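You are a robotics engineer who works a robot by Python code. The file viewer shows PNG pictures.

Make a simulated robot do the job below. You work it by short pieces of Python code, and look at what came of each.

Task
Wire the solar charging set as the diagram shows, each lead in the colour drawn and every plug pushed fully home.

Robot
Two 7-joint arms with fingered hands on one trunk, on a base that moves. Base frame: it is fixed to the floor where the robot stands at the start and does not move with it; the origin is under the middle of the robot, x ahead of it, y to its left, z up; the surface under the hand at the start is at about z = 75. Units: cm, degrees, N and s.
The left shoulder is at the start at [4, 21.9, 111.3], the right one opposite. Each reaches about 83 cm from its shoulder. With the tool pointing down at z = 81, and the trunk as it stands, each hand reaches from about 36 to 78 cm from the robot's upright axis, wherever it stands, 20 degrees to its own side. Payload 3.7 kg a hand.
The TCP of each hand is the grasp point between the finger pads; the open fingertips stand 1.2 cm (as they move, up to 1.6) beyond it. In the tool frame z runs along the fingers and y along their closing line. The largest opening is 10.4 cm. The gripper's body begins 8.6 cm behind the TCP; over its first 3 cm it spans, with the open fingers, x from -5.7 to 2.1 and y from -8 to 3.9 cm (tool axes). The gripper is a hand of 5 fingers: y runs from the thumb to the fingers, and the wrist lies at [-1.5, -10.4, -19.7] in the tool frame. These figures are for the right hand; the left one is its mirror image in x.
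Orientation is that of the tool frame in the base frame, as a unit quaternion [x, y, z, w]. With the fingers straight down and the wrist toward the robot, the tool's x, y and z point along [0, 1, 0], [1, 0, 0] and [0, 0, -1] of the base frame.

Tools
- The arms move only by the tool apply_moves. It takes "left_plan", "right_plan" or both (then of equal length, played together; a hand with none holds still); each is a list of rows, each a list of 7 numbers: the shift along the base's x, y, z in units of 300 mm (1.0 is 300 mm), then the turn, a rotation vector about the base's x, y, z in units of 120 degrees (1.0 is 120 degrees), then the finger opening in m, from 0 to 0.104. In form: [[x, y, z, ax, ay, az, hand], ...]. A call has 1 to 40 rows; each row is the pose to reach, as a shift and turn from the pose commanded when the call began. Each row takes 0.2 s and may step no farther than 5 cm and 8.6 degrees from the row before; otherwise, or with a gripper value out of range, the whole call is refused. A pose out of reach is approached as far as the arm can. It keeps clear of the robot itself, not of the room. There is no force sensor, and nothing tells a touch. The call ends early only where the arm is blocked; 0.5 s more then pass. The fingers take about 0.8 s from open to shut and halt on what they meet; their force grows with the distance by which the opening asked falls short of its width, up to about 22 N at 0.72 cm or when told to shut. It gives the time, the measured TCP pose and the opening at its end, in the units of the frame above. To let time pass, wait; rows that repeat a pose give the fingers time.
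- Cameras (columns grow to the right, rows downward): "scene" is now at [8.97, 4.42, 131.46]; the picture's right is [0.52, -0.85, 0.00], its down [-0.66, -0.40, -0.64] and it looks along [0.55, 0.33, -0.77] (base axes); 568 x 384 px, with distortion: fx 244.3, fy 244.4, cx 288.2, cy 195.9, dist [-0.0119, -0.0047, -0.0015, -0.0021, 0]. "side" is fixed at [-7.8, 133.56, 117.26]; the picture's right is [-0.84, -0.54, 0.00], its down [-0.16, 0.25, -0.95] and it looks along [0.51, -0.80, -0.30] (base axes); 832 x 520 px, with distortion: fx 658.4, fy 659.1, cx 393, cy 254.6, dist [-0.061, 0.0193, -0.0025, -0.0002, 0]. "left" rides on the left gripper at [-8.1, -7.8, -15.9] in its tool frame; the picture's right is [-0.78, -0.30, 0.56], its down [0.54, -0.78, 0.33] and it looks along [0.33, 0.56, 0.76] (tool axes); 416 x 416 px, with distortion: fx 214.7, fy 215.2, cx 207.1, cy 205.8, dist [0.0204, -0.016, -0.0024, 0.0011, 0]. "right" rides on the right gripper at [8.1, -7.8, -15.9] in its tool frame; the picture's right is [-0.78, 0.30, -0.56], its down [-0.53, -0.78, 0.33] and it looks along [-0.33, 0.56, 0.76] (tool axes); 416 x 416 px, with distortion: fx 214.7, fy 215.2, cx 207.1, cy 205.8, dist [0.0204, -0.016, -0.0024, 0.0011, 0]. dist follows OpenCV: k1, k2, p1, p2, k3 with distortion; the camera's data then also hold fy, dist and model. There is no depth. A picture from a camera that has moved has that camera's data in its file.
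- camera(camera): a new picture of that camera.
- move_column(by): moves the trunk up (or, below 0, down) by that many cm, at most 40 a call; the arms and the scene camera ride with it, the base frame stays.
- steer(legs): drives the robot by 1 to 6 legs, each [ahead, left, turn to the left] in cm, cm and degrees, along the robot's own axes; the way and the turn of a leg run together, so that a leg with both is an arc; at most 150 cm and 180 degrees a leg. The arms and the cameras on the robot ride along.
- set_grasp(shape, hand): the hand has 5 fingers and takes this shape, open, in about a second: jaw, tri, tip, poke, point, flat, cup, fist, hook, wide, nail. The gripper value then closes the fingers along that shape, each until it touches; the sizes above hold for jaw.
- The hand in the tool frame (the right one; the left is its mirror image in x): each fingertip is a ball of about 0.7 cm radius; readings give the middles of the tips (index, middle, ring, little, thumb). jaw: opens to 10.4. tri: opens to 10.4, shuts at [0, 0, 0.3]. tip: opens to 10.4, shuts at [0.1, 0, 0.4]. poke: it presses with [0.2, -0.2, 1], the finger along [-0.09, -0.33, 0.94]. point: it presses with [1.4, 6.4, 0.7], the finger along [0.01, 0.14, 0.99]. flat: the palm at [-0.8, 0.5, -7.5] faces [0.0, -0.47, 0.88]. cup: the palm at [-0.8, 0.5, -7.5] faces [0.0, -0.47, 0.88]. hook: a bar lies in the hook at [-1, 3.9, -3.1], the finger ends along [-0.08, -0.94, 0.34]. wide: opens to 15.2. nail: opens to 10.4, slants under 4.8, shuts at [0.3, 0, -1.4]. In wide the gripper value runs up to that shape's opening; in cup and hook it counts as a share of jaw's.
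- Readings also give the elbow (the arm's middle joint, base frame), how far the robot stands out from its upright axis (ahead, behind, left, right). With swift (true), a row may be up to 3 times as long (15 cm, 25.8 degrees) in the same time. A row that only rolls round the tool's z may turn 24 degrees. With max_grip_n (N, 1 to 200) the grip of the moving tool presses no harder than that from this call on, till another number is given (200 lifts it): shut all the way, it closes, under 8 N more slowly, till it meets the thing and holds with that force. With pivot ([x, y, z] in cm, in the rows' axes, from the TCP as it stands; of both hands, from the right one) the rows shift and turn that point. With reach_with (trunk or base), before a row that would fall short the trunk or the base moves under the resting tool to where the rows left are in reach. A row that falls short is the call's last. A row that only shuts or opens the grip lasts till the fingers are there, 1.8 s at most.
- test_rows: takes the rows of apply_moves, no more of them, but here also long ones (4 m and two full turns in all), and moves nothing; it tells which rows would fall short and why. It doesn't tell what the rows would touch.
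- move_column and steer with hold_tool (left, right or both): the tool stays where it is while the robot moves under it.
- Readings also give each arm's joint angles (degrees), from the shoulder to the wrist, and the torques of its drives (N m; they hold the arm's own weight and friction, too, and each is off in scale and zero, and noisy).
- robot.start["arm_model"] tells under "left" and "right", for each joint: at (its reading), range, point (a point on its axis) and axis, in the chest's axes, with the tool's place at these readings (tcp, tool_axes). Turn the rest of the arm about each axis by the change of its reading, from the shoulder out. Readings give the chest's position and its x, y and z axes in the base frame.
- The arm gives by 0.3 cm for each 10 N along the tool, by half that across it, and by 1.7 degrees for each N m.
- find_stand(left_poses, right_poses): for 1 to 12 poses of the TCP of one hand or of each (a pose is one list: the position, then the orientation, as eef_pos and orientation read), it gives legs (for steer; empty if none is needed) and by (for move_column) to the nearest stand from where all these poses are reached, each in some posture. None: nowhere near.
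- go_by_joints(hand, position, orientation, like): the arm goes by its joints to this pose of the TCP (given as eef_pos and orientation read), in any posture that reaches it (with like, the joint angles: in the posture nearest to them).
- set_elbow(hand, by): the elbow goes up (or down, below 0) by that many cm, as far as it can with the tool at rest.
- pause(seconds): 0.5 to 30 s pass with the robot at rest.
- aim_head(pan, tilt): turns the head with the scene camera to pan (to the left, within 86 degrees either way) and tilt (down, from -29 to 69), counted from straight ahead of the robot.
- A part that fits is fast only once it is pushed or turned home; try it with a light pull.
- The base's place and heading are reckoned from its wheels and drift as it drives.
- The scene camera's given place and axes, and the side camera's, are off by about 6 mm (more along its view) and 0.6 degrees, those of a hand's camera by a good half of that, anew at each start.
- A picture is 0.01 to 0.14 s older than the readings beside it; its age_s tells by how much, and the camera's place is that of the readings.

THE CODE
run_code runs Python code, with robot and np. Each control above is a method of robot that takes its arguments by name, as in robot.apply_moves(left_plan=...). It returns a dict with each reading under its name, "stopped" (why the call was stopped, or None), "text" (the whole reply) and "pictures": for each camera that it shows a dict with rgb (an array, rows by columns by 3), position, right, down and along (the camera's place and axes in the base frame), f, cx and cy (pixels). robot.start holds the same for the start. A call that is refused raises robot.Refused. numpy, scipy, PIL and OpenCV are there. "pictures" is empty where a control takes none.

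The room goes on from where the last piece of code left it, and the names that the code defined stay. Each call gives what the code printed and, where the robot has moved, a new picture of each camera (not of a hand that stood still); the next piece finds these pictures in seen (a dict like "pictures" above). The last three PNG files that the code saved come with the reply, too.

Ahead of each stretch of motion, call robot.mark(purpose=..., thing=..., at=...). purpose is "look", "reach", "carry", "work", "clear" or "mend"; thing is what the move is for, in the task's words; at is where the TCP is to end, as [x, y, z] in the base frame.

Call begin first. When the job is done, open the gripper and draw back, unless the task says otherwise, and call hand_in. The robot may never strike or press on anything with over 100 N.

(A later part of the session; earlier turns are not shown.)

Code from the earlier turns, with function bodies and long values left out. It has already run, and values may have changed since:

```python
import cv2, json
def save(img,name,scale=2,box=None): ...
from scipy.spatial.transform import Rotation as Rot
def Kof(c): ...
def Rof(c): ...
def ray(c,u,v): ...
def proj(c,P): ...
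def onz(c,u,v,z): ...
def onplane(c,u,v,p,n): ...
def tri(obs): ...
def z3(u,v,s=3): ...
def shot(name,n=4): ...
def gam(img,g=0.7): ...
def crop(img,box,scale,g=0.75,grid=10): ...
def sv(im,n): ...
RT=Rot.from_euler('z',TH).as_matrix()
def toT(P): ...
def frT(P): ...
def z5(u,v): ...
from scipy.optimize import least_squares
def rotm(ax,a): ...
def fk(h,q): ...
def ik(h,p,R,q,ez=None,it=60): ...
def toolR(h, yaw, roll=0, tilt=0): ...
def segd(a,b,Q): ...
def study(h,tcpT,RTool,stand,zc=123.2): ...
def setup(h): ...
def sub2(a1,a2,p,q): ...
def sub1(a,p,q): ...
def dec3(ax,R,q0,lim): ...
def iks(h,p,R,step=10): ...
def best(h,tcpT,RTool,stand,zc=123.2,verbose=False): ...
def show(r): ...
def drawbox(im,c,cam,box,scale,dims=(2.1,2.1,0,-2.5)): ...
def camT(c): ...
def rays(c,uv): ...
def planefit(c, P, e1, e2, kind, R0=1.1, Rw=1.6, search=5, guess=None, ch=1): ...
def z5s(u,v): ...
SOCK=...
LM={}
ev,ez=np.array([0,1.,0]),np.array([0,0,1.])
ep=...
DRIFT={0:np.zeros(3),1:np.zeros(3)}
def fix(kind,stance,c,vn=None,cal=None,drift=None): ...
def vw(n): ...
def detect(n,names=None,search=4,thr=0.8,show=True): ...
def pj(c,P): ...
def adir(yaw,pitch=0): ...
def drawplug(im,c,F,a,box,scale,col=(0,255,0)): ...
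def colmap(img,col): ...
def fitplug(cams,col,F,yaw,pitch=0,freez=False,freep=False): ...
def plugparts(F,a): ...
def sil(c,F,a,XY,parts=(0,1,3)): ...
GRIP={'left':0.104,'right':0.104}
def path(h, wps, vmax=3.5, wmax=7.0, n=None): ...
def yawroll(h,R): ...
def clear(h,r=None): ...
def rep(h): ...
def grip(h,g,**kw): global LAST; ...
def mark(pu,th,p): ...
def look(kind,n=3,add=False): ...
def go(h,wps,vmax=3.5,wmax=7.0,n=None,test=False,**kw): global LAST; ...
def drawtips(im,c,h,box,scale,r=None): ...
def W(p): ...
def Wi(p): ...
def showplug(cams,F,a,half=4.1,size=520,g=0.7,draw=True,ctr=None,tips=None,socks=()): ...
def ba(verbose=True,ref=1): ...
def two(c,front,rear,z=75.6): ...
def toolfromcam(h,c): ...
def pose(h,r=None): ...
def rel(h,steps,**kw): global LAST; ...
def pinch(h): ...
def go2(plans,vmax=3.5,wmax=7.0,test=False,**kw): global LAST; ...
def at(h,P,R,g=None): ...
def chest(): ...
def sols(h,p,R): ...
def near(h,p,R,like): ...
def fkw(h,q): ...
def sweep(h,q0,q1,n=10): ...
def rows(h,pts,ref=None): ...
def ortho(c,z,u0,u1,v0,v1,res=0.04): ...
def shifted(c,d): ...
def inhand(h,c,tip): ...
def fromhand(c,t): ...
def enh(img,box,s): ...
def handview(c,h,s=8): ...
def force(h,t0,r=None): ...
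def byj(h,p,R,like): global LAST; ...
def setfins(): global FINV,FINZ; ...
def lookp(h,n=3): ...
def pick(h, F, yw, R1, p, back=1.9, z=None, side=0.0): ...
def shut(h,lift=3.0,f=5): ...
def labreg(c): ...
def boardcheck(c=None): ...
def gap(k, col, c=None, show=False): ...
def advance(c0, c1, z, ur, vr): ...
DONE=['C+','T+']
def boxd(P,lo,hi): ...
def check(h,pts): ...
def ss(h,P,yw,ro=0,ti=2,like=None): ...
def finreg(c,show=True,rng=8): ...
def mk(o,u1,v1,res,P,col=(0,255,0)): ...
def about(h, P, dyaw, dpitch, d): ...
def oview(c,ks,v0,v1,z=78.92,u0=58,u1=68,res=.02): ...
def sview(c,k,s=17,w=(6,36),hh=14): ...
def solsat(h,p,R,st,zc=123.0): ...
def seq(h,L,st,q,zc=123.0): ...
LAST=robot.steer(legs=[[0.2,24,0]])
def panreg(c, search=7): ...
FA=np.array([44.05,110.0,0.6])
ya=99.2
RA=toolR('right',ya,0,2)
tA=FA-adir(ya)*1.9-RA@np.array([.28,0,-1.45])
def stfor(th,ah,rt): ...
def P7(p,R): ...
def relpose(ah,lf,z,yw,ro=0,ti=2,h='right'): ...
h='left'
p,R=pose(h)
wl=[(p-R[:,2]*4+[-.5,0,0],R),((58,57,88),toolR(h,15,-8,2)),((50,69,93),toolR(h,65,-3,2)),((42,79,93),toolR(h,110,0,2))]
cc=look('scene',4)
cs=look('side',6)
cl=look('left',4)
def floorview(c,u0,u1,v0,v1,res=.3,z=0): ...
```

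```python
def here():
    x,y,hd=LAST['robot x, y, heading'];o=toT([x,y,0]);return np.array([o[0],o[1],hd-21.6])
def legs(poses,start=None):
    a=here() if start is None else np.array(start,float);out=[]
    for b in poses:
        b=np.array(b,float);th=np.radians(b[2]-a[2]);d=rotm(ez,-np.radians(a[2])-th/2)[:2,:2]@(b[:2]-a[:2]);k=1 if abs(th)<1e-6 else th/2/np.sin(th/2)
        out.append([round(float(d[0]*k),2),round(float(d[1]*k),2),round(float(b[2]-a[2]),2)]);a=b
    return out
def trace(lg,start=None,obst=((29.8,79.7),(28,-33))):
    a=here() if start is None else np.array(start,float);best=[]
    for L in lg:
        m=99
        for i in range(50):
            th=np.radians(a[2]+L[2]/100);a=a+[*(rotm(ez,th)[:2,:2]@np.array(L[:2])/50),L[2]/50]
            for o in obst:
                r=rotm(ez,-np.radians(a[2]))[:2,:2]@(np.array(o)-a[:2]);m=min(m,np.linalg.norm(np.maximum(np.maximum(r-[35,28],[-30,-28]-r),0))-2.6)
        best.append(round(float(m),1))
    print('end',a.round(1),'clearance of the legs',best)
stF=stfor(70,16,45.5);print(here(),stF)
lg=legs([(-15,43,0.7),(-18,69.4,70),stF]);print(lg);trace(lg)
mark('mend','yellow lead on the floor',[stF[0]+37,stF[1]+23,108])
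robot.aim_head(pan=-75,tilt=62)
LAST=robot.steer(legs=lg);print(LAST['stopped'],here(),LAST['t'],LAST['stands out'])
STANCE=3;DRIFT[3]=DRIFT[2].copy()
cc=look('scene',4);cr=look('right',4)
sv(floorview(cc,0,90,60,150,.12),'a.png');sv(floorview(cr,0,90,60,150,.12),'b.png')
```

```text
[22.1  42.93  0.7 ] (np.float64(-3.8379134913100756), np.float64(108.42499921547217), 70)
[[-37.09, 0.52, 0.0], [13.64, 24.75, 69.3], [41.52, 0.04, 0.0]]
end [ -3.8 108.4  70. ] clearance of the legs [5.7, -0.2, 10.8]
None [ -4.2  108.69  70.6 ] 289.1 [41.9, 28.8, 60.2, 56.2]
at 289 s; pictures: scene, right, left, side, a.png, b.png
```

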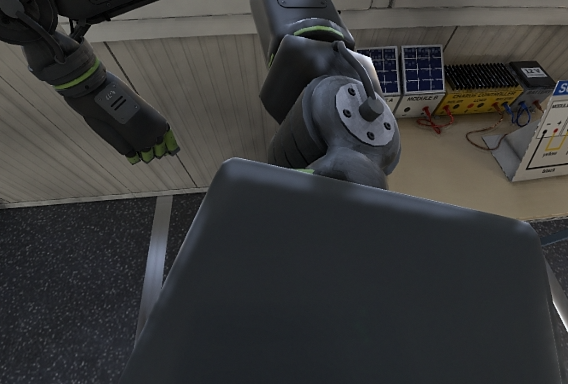

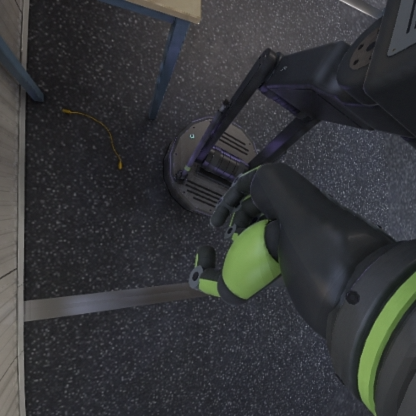

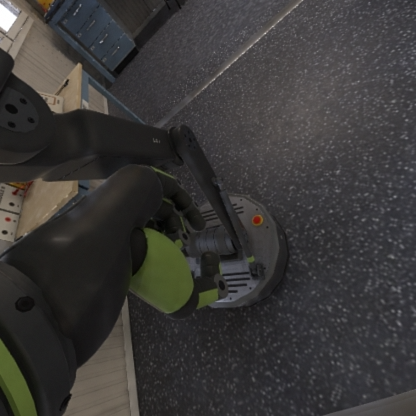

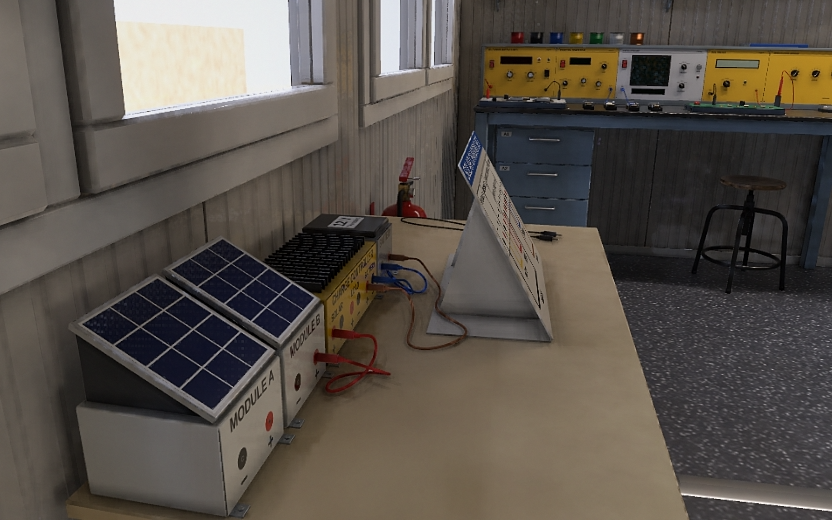

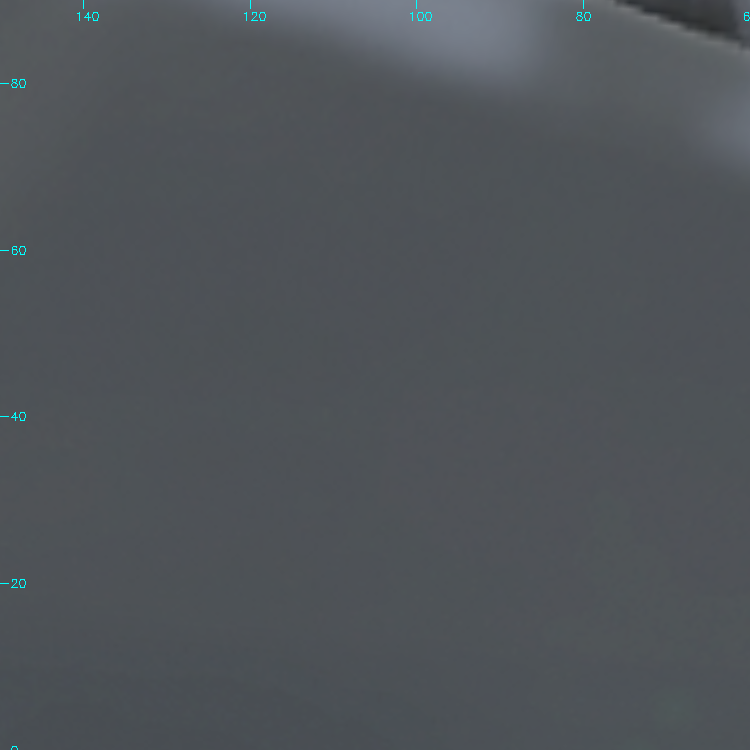

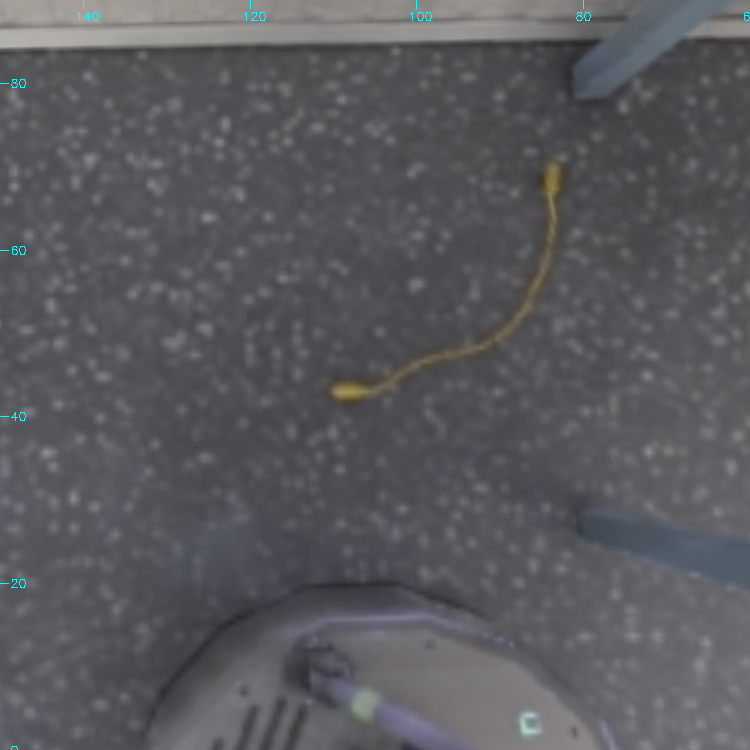

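```python
h='right'
F,yw,_,sc=fitplug([cr],'yellow',[42.9,109.9,0.6],90);print(F,yw,sc)
sv(showplug([cr],F,adir(yw),half=9),'a.png')
RA=toolR(h,yw,0,2);tA=Wi(F-adir(yw)*1.9)-RA@np.array([.28,0,-1.45]);tA[2]=-0.75
q0=np.array(LAST['right_joint angles']);st=here()
for z,zc in ((-0.75,76.3),(8,76.3)):
    S=solsat(h,[tA[0],tA[1],z],RA,st,zc)
    print(z,len(S))
    for s in S:
        if s[0][5]<0 and s[3]>5: print('    ',s[0].round(0),s[1].round(0),round(s[3]))
```

```text
[ 43.   109.72   0.6 ] 95.50473923185999 0.843179653131582
-0.75 101
     [ -3.  29. -63.  35. -35. -35. 163.] [ 31. 100.  48.] 9
     [ -5.  29. -57.  35. -38. -34. 161.] [30. 99. 48.] 11
     [ -6.  28. -52.  35. -41. -33. 159.] [30. 99. 48.] 13
     [ -7.  27. -47.  35. -44. -32. 157.] [29. 98. 47.] 15
     [ -9.  26. -41.  35. -47. -31. 155.] [29. 98. 47.] 17
     [-10.  25. -36.  35. -50. -30. 153.] [28. 98. 47.] 19
     [-10.  24. -31.  35. -53. -29. 151.] [28. 98. 47.] 21
     [-11.  22. -26.  35. -56. -28. 149.] [27. 98. 47.] 23
     [-12.  21. -21.  35. -59. -26. 147.] [27. 97. 47.] 25
     [-12.  20. -16.  35. -62. -25. 145.] [26. 97. 47.] 27
     [-13.  18. -11.  35. -65. -24. 144.] [25. 97. 46.] 28
     [-13.  17.  -6.  35. -68. -22. 142.] [25. 98. 46.] 30
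     [-13.  15.  -1.  35. -72. -21. 141.] [24. 98. 46.] 31
     [-13.  14.   3.  35. -75. -19. 139.] [24. 98. 46.] 33
     [-13.  13.   8.  35. -79. -18. 138.] [23. 98. 46.] 33
     [-13.  11.  13.  35. -83. -16. 137.] [23. 98. 46.] 33
     [-12.  10.  18.  35. -87. -15. 137.] [22. 99. 45.] 33
     [-12.   8.  22.  35. -92. -13. 137.] [22. 99. 45.] 31
     [-11.   7.  27.  35. -97. -12. 138.] [21. 99. 45.] 30
     [ -10.    6.   32.   35. -104.  -10.  139.] [ 21. 100.  45.] 29
     [ -10.    5.   36.   35. -111.   -9.  142.] [ 20. 100.  45.] 28
     [  -9.    4.   41.   35. -121.   -7.  147.] [ 20. 101.  45.] 25
     [  -8.    3.   46.   35. -134.   -6.  155.] [ 20. 101.  45.] 17
     [  -3.   -1.   65.   35.  141.   -5. -139.] [ 19. 104.  45.] 22
     [  -2.   -1.   70.   35.  126.   -7. -129.] [ 19. 104.  45.] 22
     [  -0.   -2.   75.   35.  115.   -8. -122.] [ 19. 105.  45.] 21
     [   1.   -2.   80.   35.  107.   -9. -119.] [ 19. 106.  45.] 21
     [   3.   -2.   84.   35.  100.  -11. -117.] [ 19. 106.  45.] 21
     [   4.   -2.   89.   35.   94.  -12. -116.] [ 19. 107.  45.] 21
     [   5.   -2.   94.   35.   89.  -14. -115.] [ 20. 108.  45.] 21
     [   7.   -2.   99.   35.   85.  -15. -116.] [ 20. 108.  45.] 21
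     [   8.   -2.  104.   35.   81.  -17. -116.] [ 20. 109.  45.] 21
     [  10.   -1.  109.   35.   77.  -19. -117.] [ 21. 109.  45.] 22
     [  11.   -1.  113.   35.   73.  -20. -118.] [ 21. 110.  45.] 22
     [  12.   -0.  118.   35.   70.  -21. -120.] [ 21. 110.  45.] 23
     [  14.    1.  123.   35.   67.  -23. -121.] [ 22. 110.  45.] 24
     [  15.    1.  128.   35.   63.  -24. -123.] [ 22. 111.  45.] 19
     [  16.    2.  132.   35.   60.  -26. -125.] [ 23. 111.  46.] 15
     [  17.    3.  137.   35.   57.  -27. -126.] [ 23. 111.  46.] 10
     [  18.    4.  142.   35.   54.  -28. -128.] [ 24. 112.  46.] 5
     [  17.   26. -140.   35.    7.  -40. -164.] [ 32. 108.  48.] 7
     [  16.   27. -135.   35.    4.  -41. -166.] [ 32. 107.  48.] 6
     [ -2.  30. -68.  35. -32. -36. 166.] [ 31. 100.  48.] 6
8 105
     [  5.  52. -91.  74. -14. -56. 166.] [41. 99. 55.] 6
     [  1.  52. -83.  74. -16. -55. 163.] [41. 98. 55.] 9
     [ -4.  52. -75.  74. -18. -54. 159.] [40. 96. 55.] 13
     [ -8.  51. -67.  74. -20. -53. 155.] [39. 95. 55.] 17
     [-12.  49. -60.  74. -21. -52. 152.] [38. 94. 55.] 20
     [-16.  48. -53.  74. -23. -51. 148.] [37. 93. 54.] 24
     [164. 132. 127.  74. -23. -51. 148.] [37. 93. 54.] 6
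     [-19.  46. -47.  74. -24. -50. 144.] [36. 92. 54.] 28
     [161. 134. 133.  74. -24. -50. 144.] [36. 92. 54.] 9
     [-22.  44. -41.  74. -26. -48. 140.] [35. 91. 54.] 32
     [158. 136. 139.  74. -26. -48. 140.] [35. 91. 54.] 8
     [-25.  42. -35.  74. -27. -47. 137.] [34. 90. 53.] 35
     [-27.  39. -30.  74. -28. -46. 133.] [33. 89. 53.] 39
     [-28.  37. -25.  74. -30. -44. 129.] [32. 89. 53.] 38
     [-30.  34. -20.  74. -31. -43. 125.] [30. 88. 52.] 36
     [-31.  31. -15.  74. -32. -41. 121.] [29. 88. 52.] 35
     [-32.  28. -11.  74. -32. -39. 117.] [27. 88. 51.] 34
     [-32.  25.  -6.  74. -33. -38. 112.] [26. 88. 51.] 34
     [-32.  23.  -2.  74. -33. -36. 108.] [25. 88. 50.] 34
     [-32.  20.   2.  74. -33. -34. 103.] [23. 88. 50.] 34
     [-32.  17.   6.  74. -33. -32.  99.] [22. 88. 50.] 34
     [-32.  14.  10.  74. -33. -31.  94.] [21. 89. 49.] 34
     [-31.  11.  14.  74. -32. -29.  88.] [19. 89. 49.] 34
     [-30.   8.  18.  74. -31. -27.  83.] [18. 90. 48.] 31
     [-29.   5.  22.  74. -29. -26.  77.] [17. 91. 48.] 28
     [-28.   3.  26.  74. -27. -24.  70.] [16. 92. 48.] 26
     [-27.   0.  30.  74. -25. -23.  63.] [15. 93. 47.] 23
     [-25.  -2.  34.  74. -22. -22.  55.] [14. 94. 47.] 21
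     [-24.  -5.  38.  74. -18. -21.  47.] [13. 95. 47.] 18
     [-22.  -7.  42.  74. -14. -20.  38.] [12. 96. 46.] 16
     [-20.  -9.  46.  74.  -9. -19.  29.] [12. 97. 46.] 14
     [-18. -11.  51.  74.  -4. -19.  20.] [11. 99. 46.] 12
     [-15. -13.  55.  74.   2. -19.  10.] [ 11. 100.  46.] 10
     [-13. -14.  60.  74.   7. -19.   0.] [ 10. 102.  46.] 9
     [-10. -16.  65.  74.  12. -20.  -9.] [ 10. 103.  46.] 7
     [ -7. -17.  70.  74.  17. -20. -18.] [ 10. 105.  46.] 6
     [ -4. -18.  75.  74.  20. -21. -27.] [ 10. 106.  46.] 5
     [ 14. -18. 105.  74.  33. -30. -66.] [ 13. 114.  46.] 5
     [ 17. -17. 110.  74.  33. -32. -71.] [ 14. 115.  47.] 6
     [ 20. -16. 115.  74.  33. -34. -76.] [ 15. 116.  47.] 7
     [ 22. -14. 119.  74.  33. -35. -80.] [ 16. 117.  47.] 9
     [ 25. -13. 124.  74.  33. -37. -85.] [ 17. 118.  47.] 10
     [ 27. -11. 129.  74.  32. -39. -89.] [ 18. 119.  48.] 12
     [ 30.  -9. 133.  74.  32. -40. -93.] [ 19. 120.  48.] 14
     [ 32.  -7. 137.  74.  31. -42. -97.] [ 21. 120.  49.] 10
     [  33.   -5.  142.   74.   30.  -44. -101.] [ 22. 121.  49.] 5
at 289 s; pictures: a.png
```

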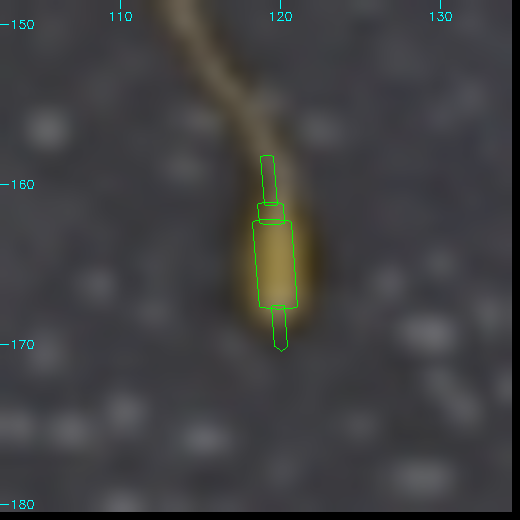

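```python
def regstance(kind='scene',names=None,search=10):
    # quick fit of the stance's drift on the landmarks of one picture
    raw=camT(shot(kind,4));D=DRIFT[STANCE].copy()
    for sr in (search,3):
        c=fix(kind,STANCE,raw);Ps=[];U=[]
        for k in (names or LM):
            if k in DONE: continue
            P=LM[k];Q=(P-c['position'])@Rof(c)
            if Q[2]<3 or np.abs(Q[:2]/Q[2]).max()>1.2: continue
            if k in SOCK: pp,s=planefit(c,P,ev,ez,'ring',search=sr)
            elif k[0]=='p': pp,s=planefit(c,P,ev,ep,'cross',Rw=1.8,search=sr)
            else: continue
            if pp is not None and s>0.75: Ps.append(P);U.append(pp)
        Ps=np.array(Ps);U=np.array(U)
        f=lambda x:(pj(fix(kind,STANCE,raw,drift={STANCE:x}),Ps)-U).ravel()
        o=least_squares(lambda x:np.r_[f(x)/0.2,(x-D)/3],DRIFT[STANCE],loss='cauchy');DRIFT[STANCE]=o.x
        e=np.abs(f(o.x)).reshape(-1,2).max(1);print(len(Ps),'inliers',(e<0.5).sum(),o.x,np.median(e).round(2))
    return fix(kind,STANCE,raw)
cc=look('scene',4);im=crop(cc['rgb'],(340,30,568,200),4,.6)
for k in LM:
    x=(pj(cc,LM[k][None])[0]-[340,30]+.5)*4;cv2.circle(im,tuple(x.astype(int)),3,(0,255,0),1)
sv(im,'a.png')
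cc=regstance(search=5)
```

```text
8 inliers 8 [-0.78 -0.58 -1.09] 0.08
8 inliers 8 [-0.78 -0.58 -1.08] 0.08
at 289 s; pictures: a.png
```

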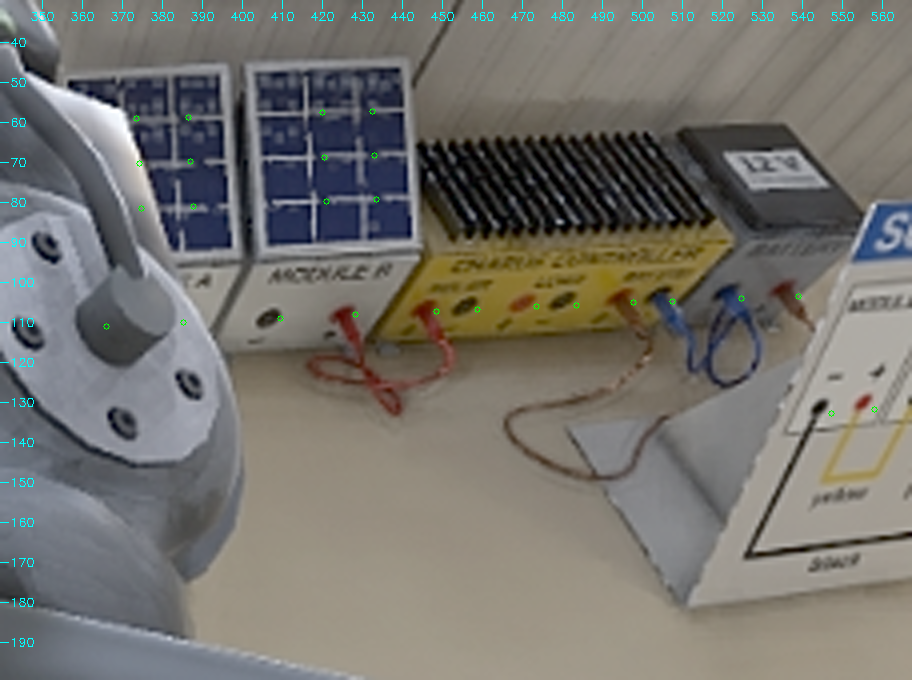

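```python
cr=look('right',4);F,yw,_,sc=fitplug([cr],'yellow',[43.6,109.4,0.6],95);print(F,yw,sc)
ywr=yw-DRIFT[STANCE][2]
RA=toolR(h,ywr,0,2);tA=Wi(F-adir(yw)*1.9)-RA@np.array([.28,0,-1.45]);tA[2]=-0.75
tH=np.array([tA[0],tA[1],51.0])
s=near(h,tH,RA,np.array([-8,40,-55,58,-30,-45,153]));print(s[0].round(0),s[1].round(0));qH=s[0]
sweep(h,q0,qH,12)
print(W(tH),W(s[1]))
```

```text
[ 43.99 109.07   0.6 ] 94.19980104571142 0.8471347704466923
[-13.  40. -53.  60. -28. -45. 150.] [35. 95. 98.]
0.0 tcp [ 33. 132. 108.] yrt [-31.  25.   2.] cam [ 40. 129. 126.] wrist [ 32. 134. 130.] elb [ 49. 110. 129.] fore 81.0
0.1 tcp [ 29. 135. 105.] yrt [-43.  18.  -9.] cam [ 39. 130. 121.] wrist [ 33. 137. 127.] elb [ 49. 112. 127.] fore 81.9
0.2 tcp [ 26. 138. 102.] yrt [-59.   8. -15.] cam [ 37. 131. 116.] wrist [ 34. 139. 122.] elb [ 49. 113. 124.] fore 82.4
0.2 tcp [ 23. 142.  99.] yrt [-78.  -4. -16.] cam [ 34. 132. 111.] wrist [ 35. 140. 117.] elb [ 48. 114. 121.] fore 82.5
0.3 tcp [ 21. 145.  96.] yrt [-98. -16. -11.] cam [ 31. 133. 107.] wrist [ 36. 141. 112.] elb [ 48. 115. 117.] fore 82.0
0.4 tcp [ 21. 148.  92.] yrt [-116.  -23.   -3.] cam [ 29. 134. 103.] wrist [ 37. 141. 106.] elb [ 47. 114. 114.] fore 81.1
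0.5 tcp [ 22. 150.  87.] yrt [-135.  -26.    8.] cam [ 27. 135.  99.] wrist [ 37. 139. 100.] elb [ 46. 113. 110.] fore 79.6
0.6 tcp [ 25. 150.  81.] yrt [-155.  -24.   19.] cam [ 27. 136.  94.] wrist [ 37. 137.  94.] elb [ 44. 111. 107.] fore 77.7
0.7 tcp [ 28. 148.  74.] yrt [-178.  -17.   26.] cam [ 27. 136.  89.] wrist [ 37. 133.  87.] elb [ 43. 109. 104.] fore 75.4
0.8 tcp [ 32. 143.  66.] yrt [157.  -7.  28.] cam [ 29. 134.  83.] wrist [ 37. 127.  82.] elb [ 41. 106. 101.] fore 72.5
0.8 tcp [ 37. 134.  59.] yrt [133.   1.  23.] cam [ 31. 130.  77.] wrist [ 36. 121.  77.] elb [ 39. 103. 100.] fore 69.2
0.9 tcp [ 41. 122.  54.] yrt [113.   4.  14.] cam [ 33. 123.  71.] wrist [ 35. 113.  73.] elb [37. 99. 99.] fore 65.6
1.0 tcp [ 43. 107.  51.] yrt [95.  0.  2.] cam [ 35. 114.  67.] wrist [ 33. 104.  71.] elb [35. 95. 98.] fore 62.0
[ 44.15 106.95  51.  ] [35.08 94.37 98.35]
at 289 s; pictures: none, as the robot has not moved
```

```python
def jpath(h,qs,n):
    # tool poses along a joint-space path, shifted so that it starts at the tool's real pose
    p0,R0=pose(h);qs=np.array(qs,float);L=np.r_[0,np.cumsum(np.abs(np.diff(qs,axis=0)).max(1))];w=np.ones(n);w[0]=.5;w[1]=.85;w[-1]=.35;w[-2]=.7;s=np.cumsum(w)/w.sum()*L[-1]
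    t0,Ra,_=fkw(h,qs[0]);out=[]
    for x in s:
        q=np.array([np.interp(x,L,qs[:,k]) for k in range(7)]);t,R,_=fkw(h,q);out.append((t+(p0-t0)*(1-x/L[-1]),R,GRIP[h]*100))
    return out
def steps(pts):
    return max(np.linalg.norm(a[0]-b[0]) for a,b in zip(pts,pts[1:])),max(np.degrees(Rot.from_matrix(a[1]@b[1].T).magnitude()) for a,b in zip(pts,pts[1:]))
pts=jpath(h,[q0,qH],38);print(steps(pts))
print(robot.test_rows(right_plan=rows(h,pts))['text'])
```

```text
(np.float64(5.071255886955746), np.float64(7.397951871979329))
every row is in reach
right fingertips at the last pose, as now bent (base frame): [[2.5, 116.9, 52.4], [1.1, 114.7, 55.6], [1.6, 113.1, 56.5], [2.0, 112.1, 57.0], [-0.8, 115.3, 52.5]]
at 289 s; pictures: scene, side
```

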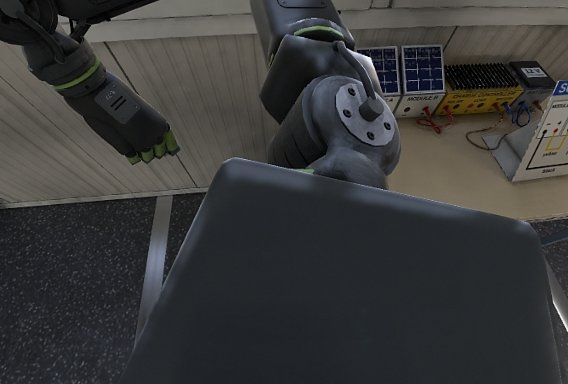

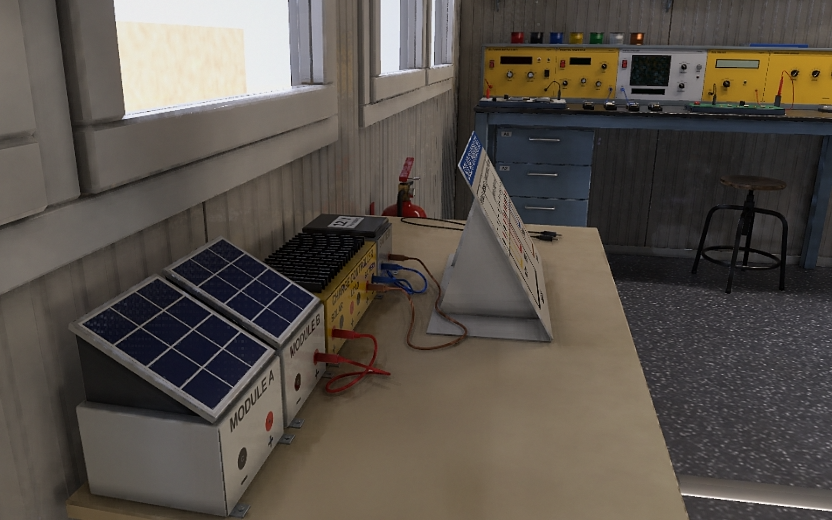

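```python
def jpath(h,qs,vmax=4.2,wmax=7.6):
    fine=[];p0,R0=pose(h);qs=np.array(qs,float);L=np.r_[0,np.cumsum(np.abs(np.diff(qs,axis=0)).max(1))];t0,Ra,_=fkw(h,qs[0])
    for x in np.linspace(0,L[-1],21)[1:]:
        q=np.array([np.interp(x,L,qs[:,k]) for k in range(7)]);t,R,_=fkw(h,q);fine.append((t+(p0-t0)*(1-x/L[-1]),R))
    return fine
wps=jpath(h,[q0,qH]);pts=path(h,wps,4.2,7.8);print(len(pts),steps(pts))
mark('mend','yellow lead on the floor',tH)
go(h,wps,4.2,7.8)
print(LAST['stands out'],LAST['trunk travel left (down, up)'])
cr=look('right',4);sv(cv2.resize(gam(cr['rgb'],.7),None,fx=2,fy=2,interpolation=cv2.INTER_CUBIC),'a.png')
```

```text
36 (np.float64(4.074330425699571), np.float64(7.574291212789251))
right p [ 43.36 107.26  50.99] yrt [95.31  0.24  2.02] w 2.07 elb [26. 91. 96.] q [-24.  25. -12.  60. -39. -33. 122.] fore 60.1 chz 123.17 stop None
[36.6, 29.1, 60.2, 51.2] [-46.9, 0.2]
at 297 s; pictures: scene, right, left, side, a.png
```

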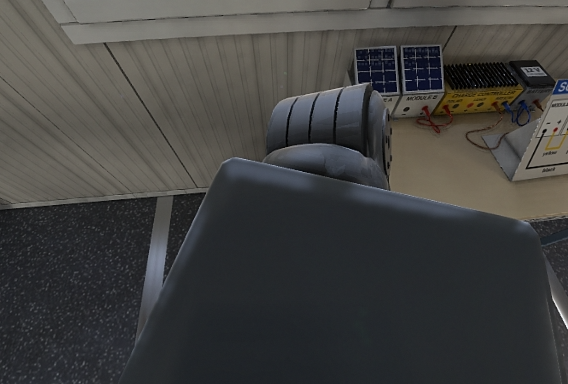

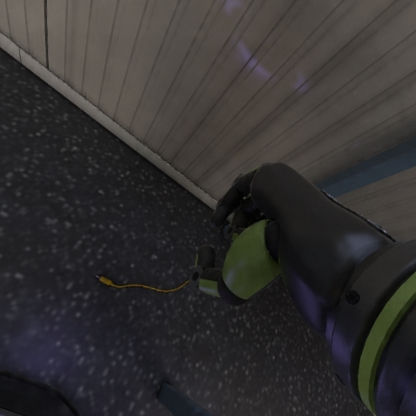

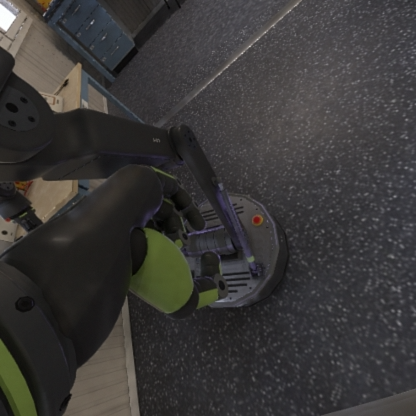

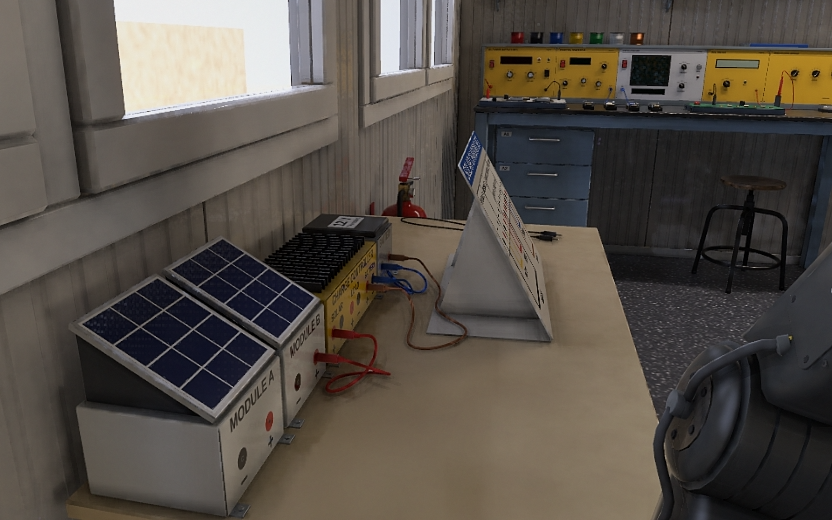

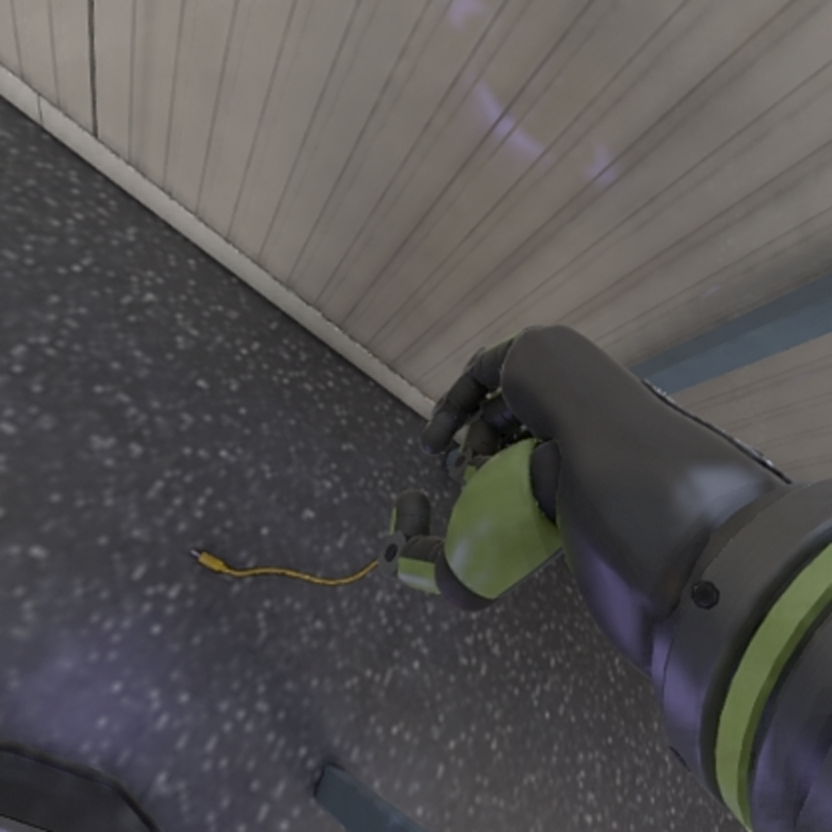

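```python
LAST=robot.set_elbow(hand='right',by=3.2);rep(h);print(W(toT(LAST['right_elbow'])))
cr=look('right',4);F,yw,_,sc=fitplug([cr],'yellow',F,yw);print(F,yw,sc)
sv(showplug([cr],F,adir(yw),half=6),'a.png')
```

```text
right p [ 43.59 107.39  51.11] yrt [95.33  0.18  2.1 ] w 2.07 elb [36. 96. 99.] q [ -9.  42. -62.  60. -24. -46. 154.] fore 62.9 chz 123.19 stop None
[36.26 95.4  98.82]
[ 43.98 109.19   0.6 ] 92.62279707639325 0.8696280081627624
at 299 s; pictures: scene, side, a.png
```

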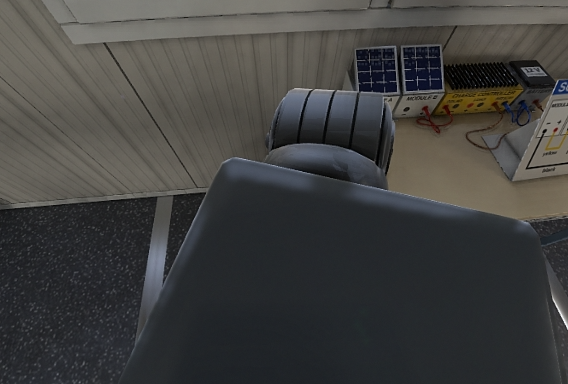

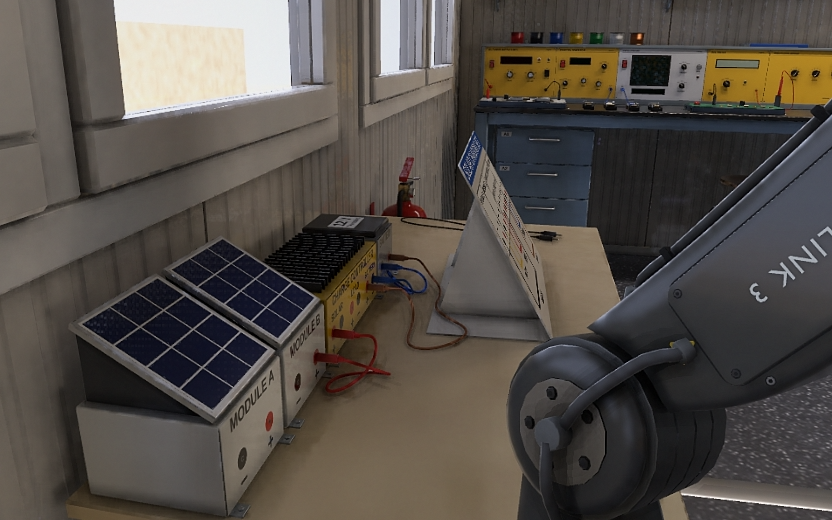

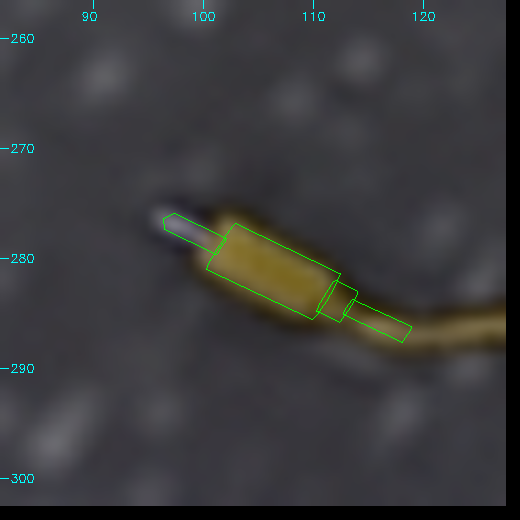

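```python
mark('mend','yellow lead on the floor',[tA[0],tA[1],5])
LAST=robot.move_column(by=-40);rep(h);print(LAST['stands out'],LAST['trunk travel left (down, up)'])
cr0=look('right',4)
if LAST['stopped'] is None and pose(h)[0][2]>9.5:
    LAST=robot.move_column(by=-5.5);rep(h);print(LAST['stands out'],LAST['trunk travel left (down, up)'])
cr1,p,R=lookp('right',5)
F,yw,_,sc=fitplug([cr1],'yellow',F,yw);print(F,yw,sc)
print(fitplug([cr0,cr1,cr],'yellow',F,yw,0,True,True))
sv(showplug([cr0,cr1],F,adir(yw)),'a.png')
```

```text
right p [ 43.53 107.45  11.1 ] yrt [95.35  0.15  2.06] w 2.07 elb [36. 95. 59.] q [ -8.  42. -62.  59. -24. -45. 154.] fore 63.7 chz 83.33 stop None
[36.6, 46.9, 60.1, 51.3] [-6.9, 40.2]
right p [ 43.41 107.31   5.65] yrt [95.34  0.12  2.11] w 2.07 elb [36. 96. 53.] q [ -8.  42. -62.  60. -24. -46. 154.] fore 65.6 chz 77.7 stop None
[36.6, 47.8, 60.1, 51.2] [-1.4, 45.7]
[ 43.61 109.24   0.6 ] 92.26051586523096 0.8863390583358631
(array([ 44.02, 109.09,  -0.35]), np.float64(93.20451192107515), np.float64(3.2407106674886856), np.float64(0.8553281530479206))
at 306 s; pictures: scene, right, left, side, a.png
```

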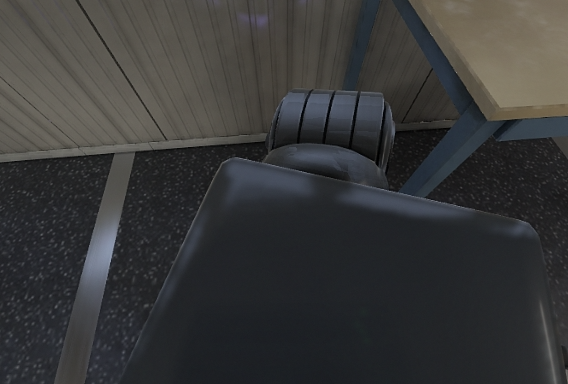

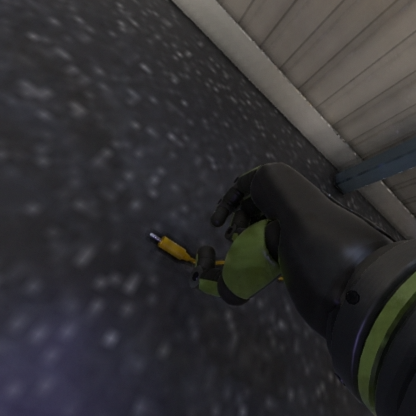

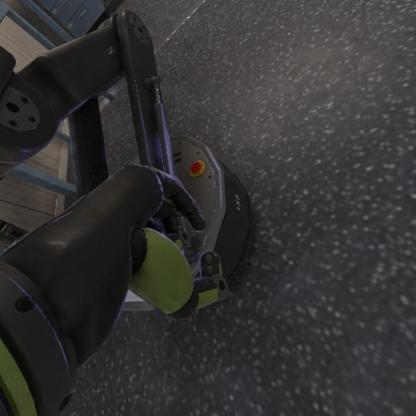

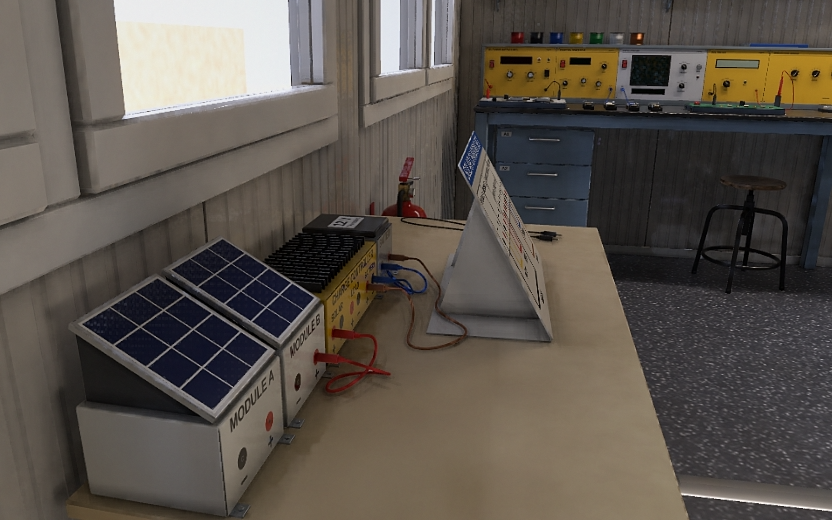

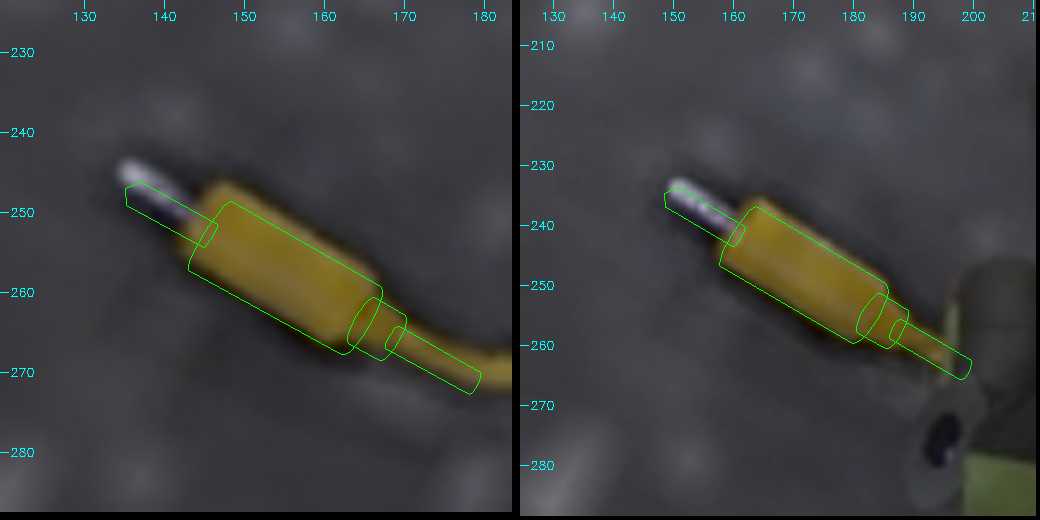

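```python
yw=92.5;F=np.array([43.68,109.35,0.6]);ywr=yw-DRIFT[STANCE][2]
RA=toolR(h,ywr,0,2);tA=Wi(F-adir(yw)*1.9)-RA@np.array([.28,0,-1.45]);tA[2]=-0.8
mark('mend','yellow lead on the floor',tA)
go(h,[(tA+[0,0,3.6],RA),(tA+[0,0,1.6],RA)],1.5)
c1,p,R=lookp(h,5);print(LAST['right_joint torques'])
F2,yw2,_,sc=fitplug([c1],'yellow',F,yw);print(F2,yw2,sc)
sv(np.hstack([showplug([c1],F,adir(yw),tips=h,size=600),handview(c1,h)]),'b.png')
print(pj(c1,np.array([F,F+adir(yw)*1.5])),pj(shifted(c1,[0,0,-0.58-p[2]]),np.array([F,F+adir(yw)*1.5])))
```

```text
right p [ 42.99 107.83   0.86] yrt [93.17  0.36  1.86] w 2.07 elb [ 31. 100.  49.] q [ -3.  29. -62.  35. -31. -36. 160.] fore 71.0 chz 77.69 stop None
[0.57, 7.83, 2.2, -0.51, -0.24, -0.5, -0.16]
[ 43.58 109.45   0.6 ] 93.06565693485325 0.8540723072669753
[[186.   228.79]
 [171.84 220.54]] [[193.62 224.3 ]
 [178.76 215.42]]
at 307 s; pictures: scene, right, side, b.png
```

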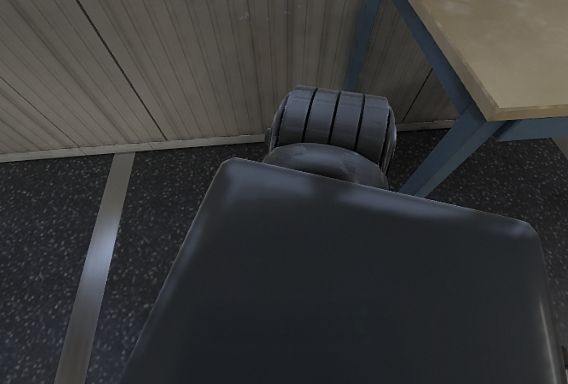

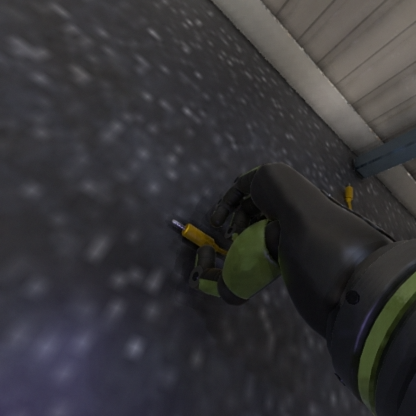

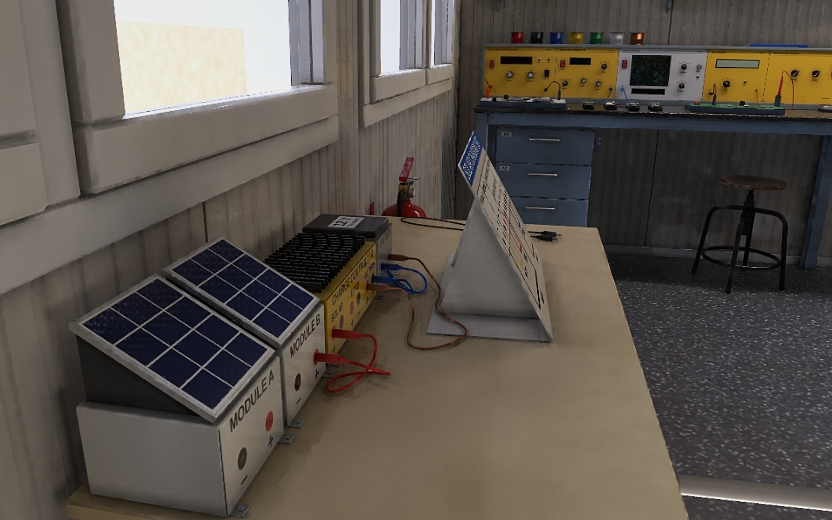

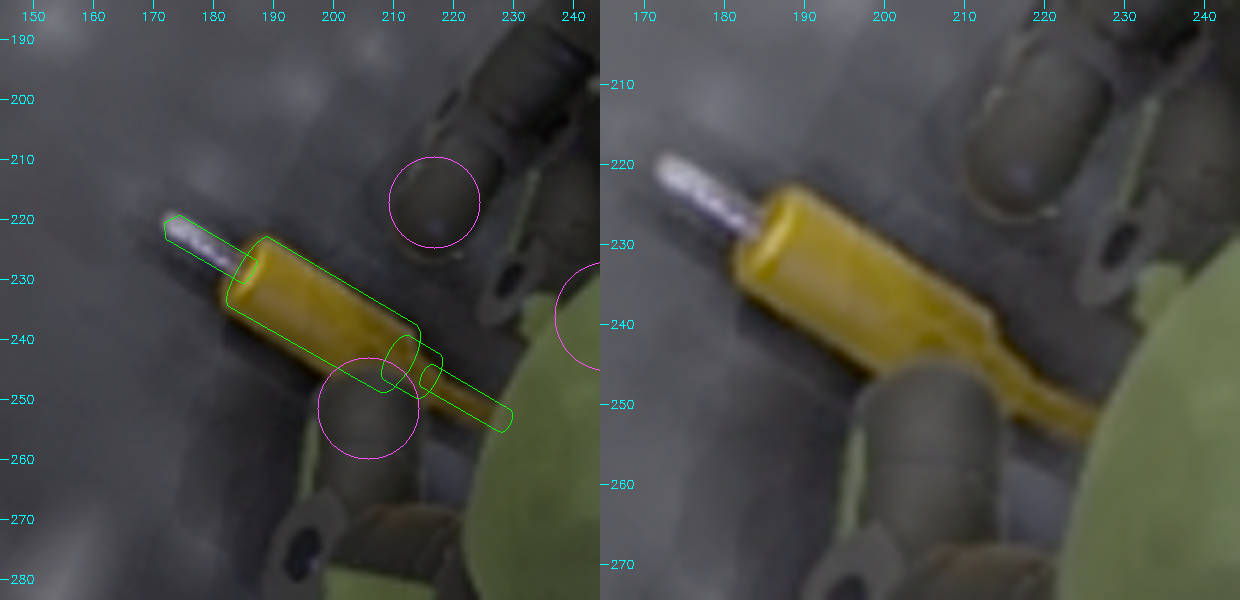

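```python
Tq=np.array(LAST['right_joint torques'])
rel(h,[(0,0,-.7),(0,0,-1.3),(0,0,-1.65)]);print(force(h,Tq));c0=look(h,4)
sv(np.hstack([handview(c,h) for c in (c1,c0)]),'a.png')
```

```text
right p [ 43.35 107.91  -0.69] yrt [93.47  0.04  1.93] w 2.12 elb [ 28. 103.  48.] q [  1.  22. -64.  18. -40. -29. 171.] fore 75.3 chz 77.65 stop None
   tips [0.25, 1.72, -1.36] [0.31, -1.73, -1.55] tq [0.3, 5.9, 1.65, -0.91, -0.13, -0.13, -0.29] t 308.3
[ 0.39 -0.21 -5.54]
at 308 s; pictures: scene, right, side, a.png
```

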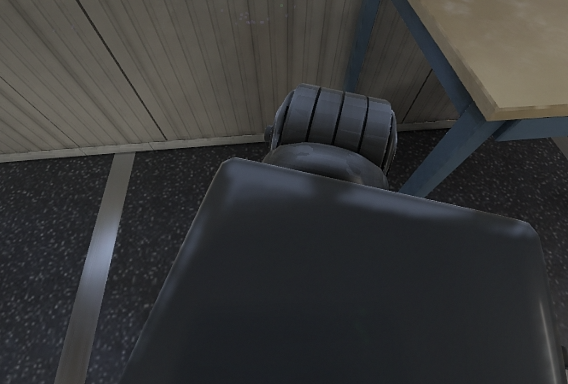

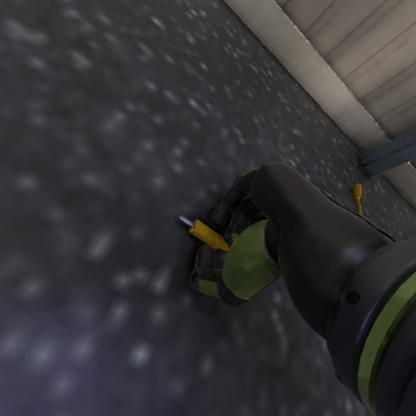

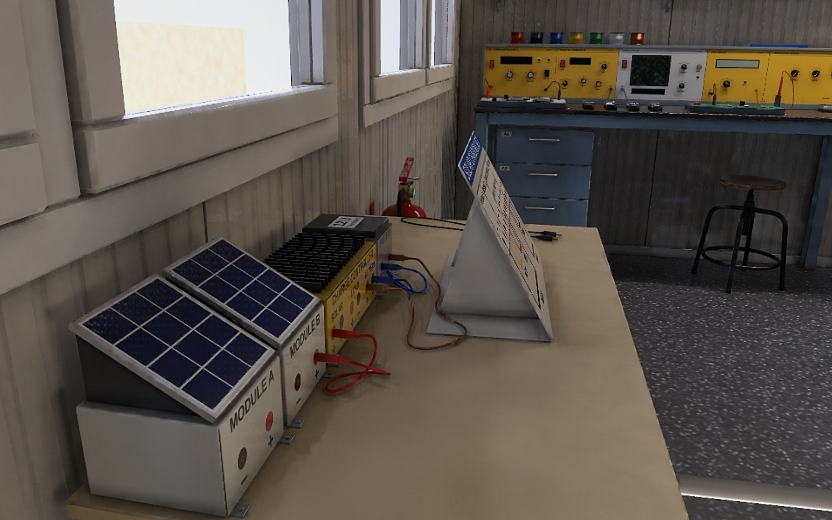

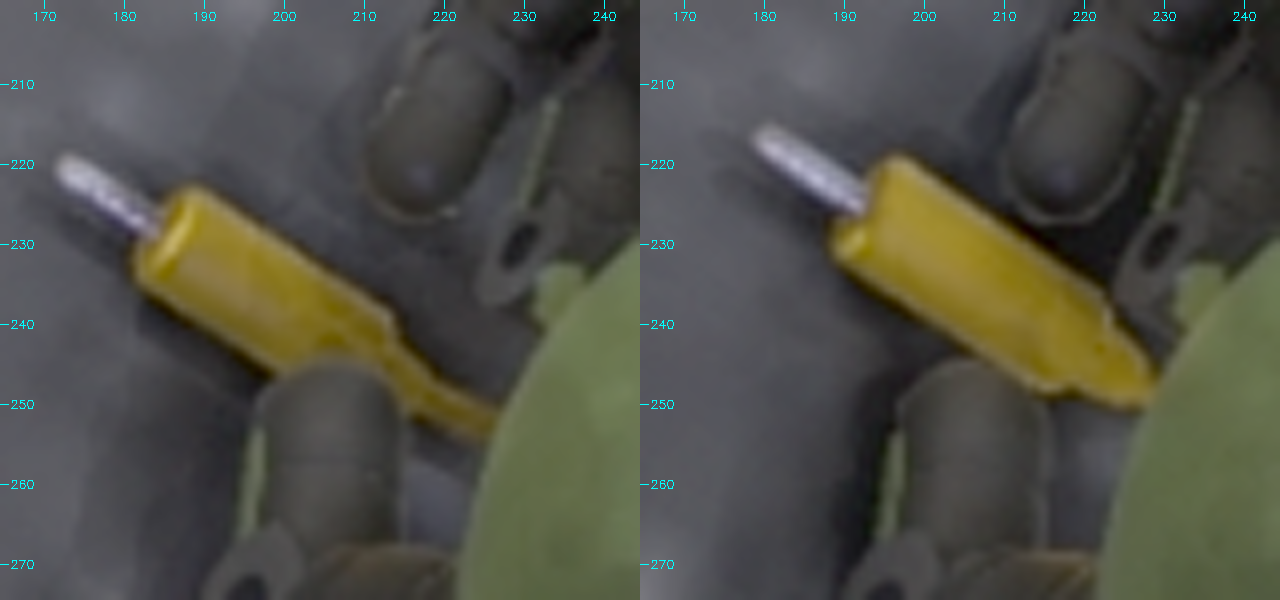

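```python
mark('mend','yellow lead',tA+[0,0,3])
c1=shut(h,2.6);c2=look(h,4)
sv(np.hstack([handview(c,h) for c in (c1,c2)]),'a.png')
```

```text
right p [ 43.43 107.81  -0.66] yrt [93.31 -0.32  2.  ] w 1.25 elb [ 28. 103.  48.] q [  2.  22. -64.  17. -40. -29. 171.] fore 75.0 chz 77.64 stop None
   tips [0.34, 1.13, -1.41] [0.22, -1.25, -1.51] tq [-0.55, 3.84, 1.27, 0.63, -0.13, 0.41, -0.28] t 309.0
right p [ 43.14 107.66   1.72] yrt [93.35  0.11  1.81] w 0.91 elb [32. 98. 50.] q [ -5.  32. -60.  42. -29. -38. 158.] fore 69.3 chz 77.67 stop None
   tips [0.37, 1.15, -1.44] [0.22, -1.25, -1.51] tq [0.22, 7.62, 1.96, 0.13, -0.3, -0.47, -0.19] t 310.3
at 310 s; pictures: scene, right, side, a.png
```

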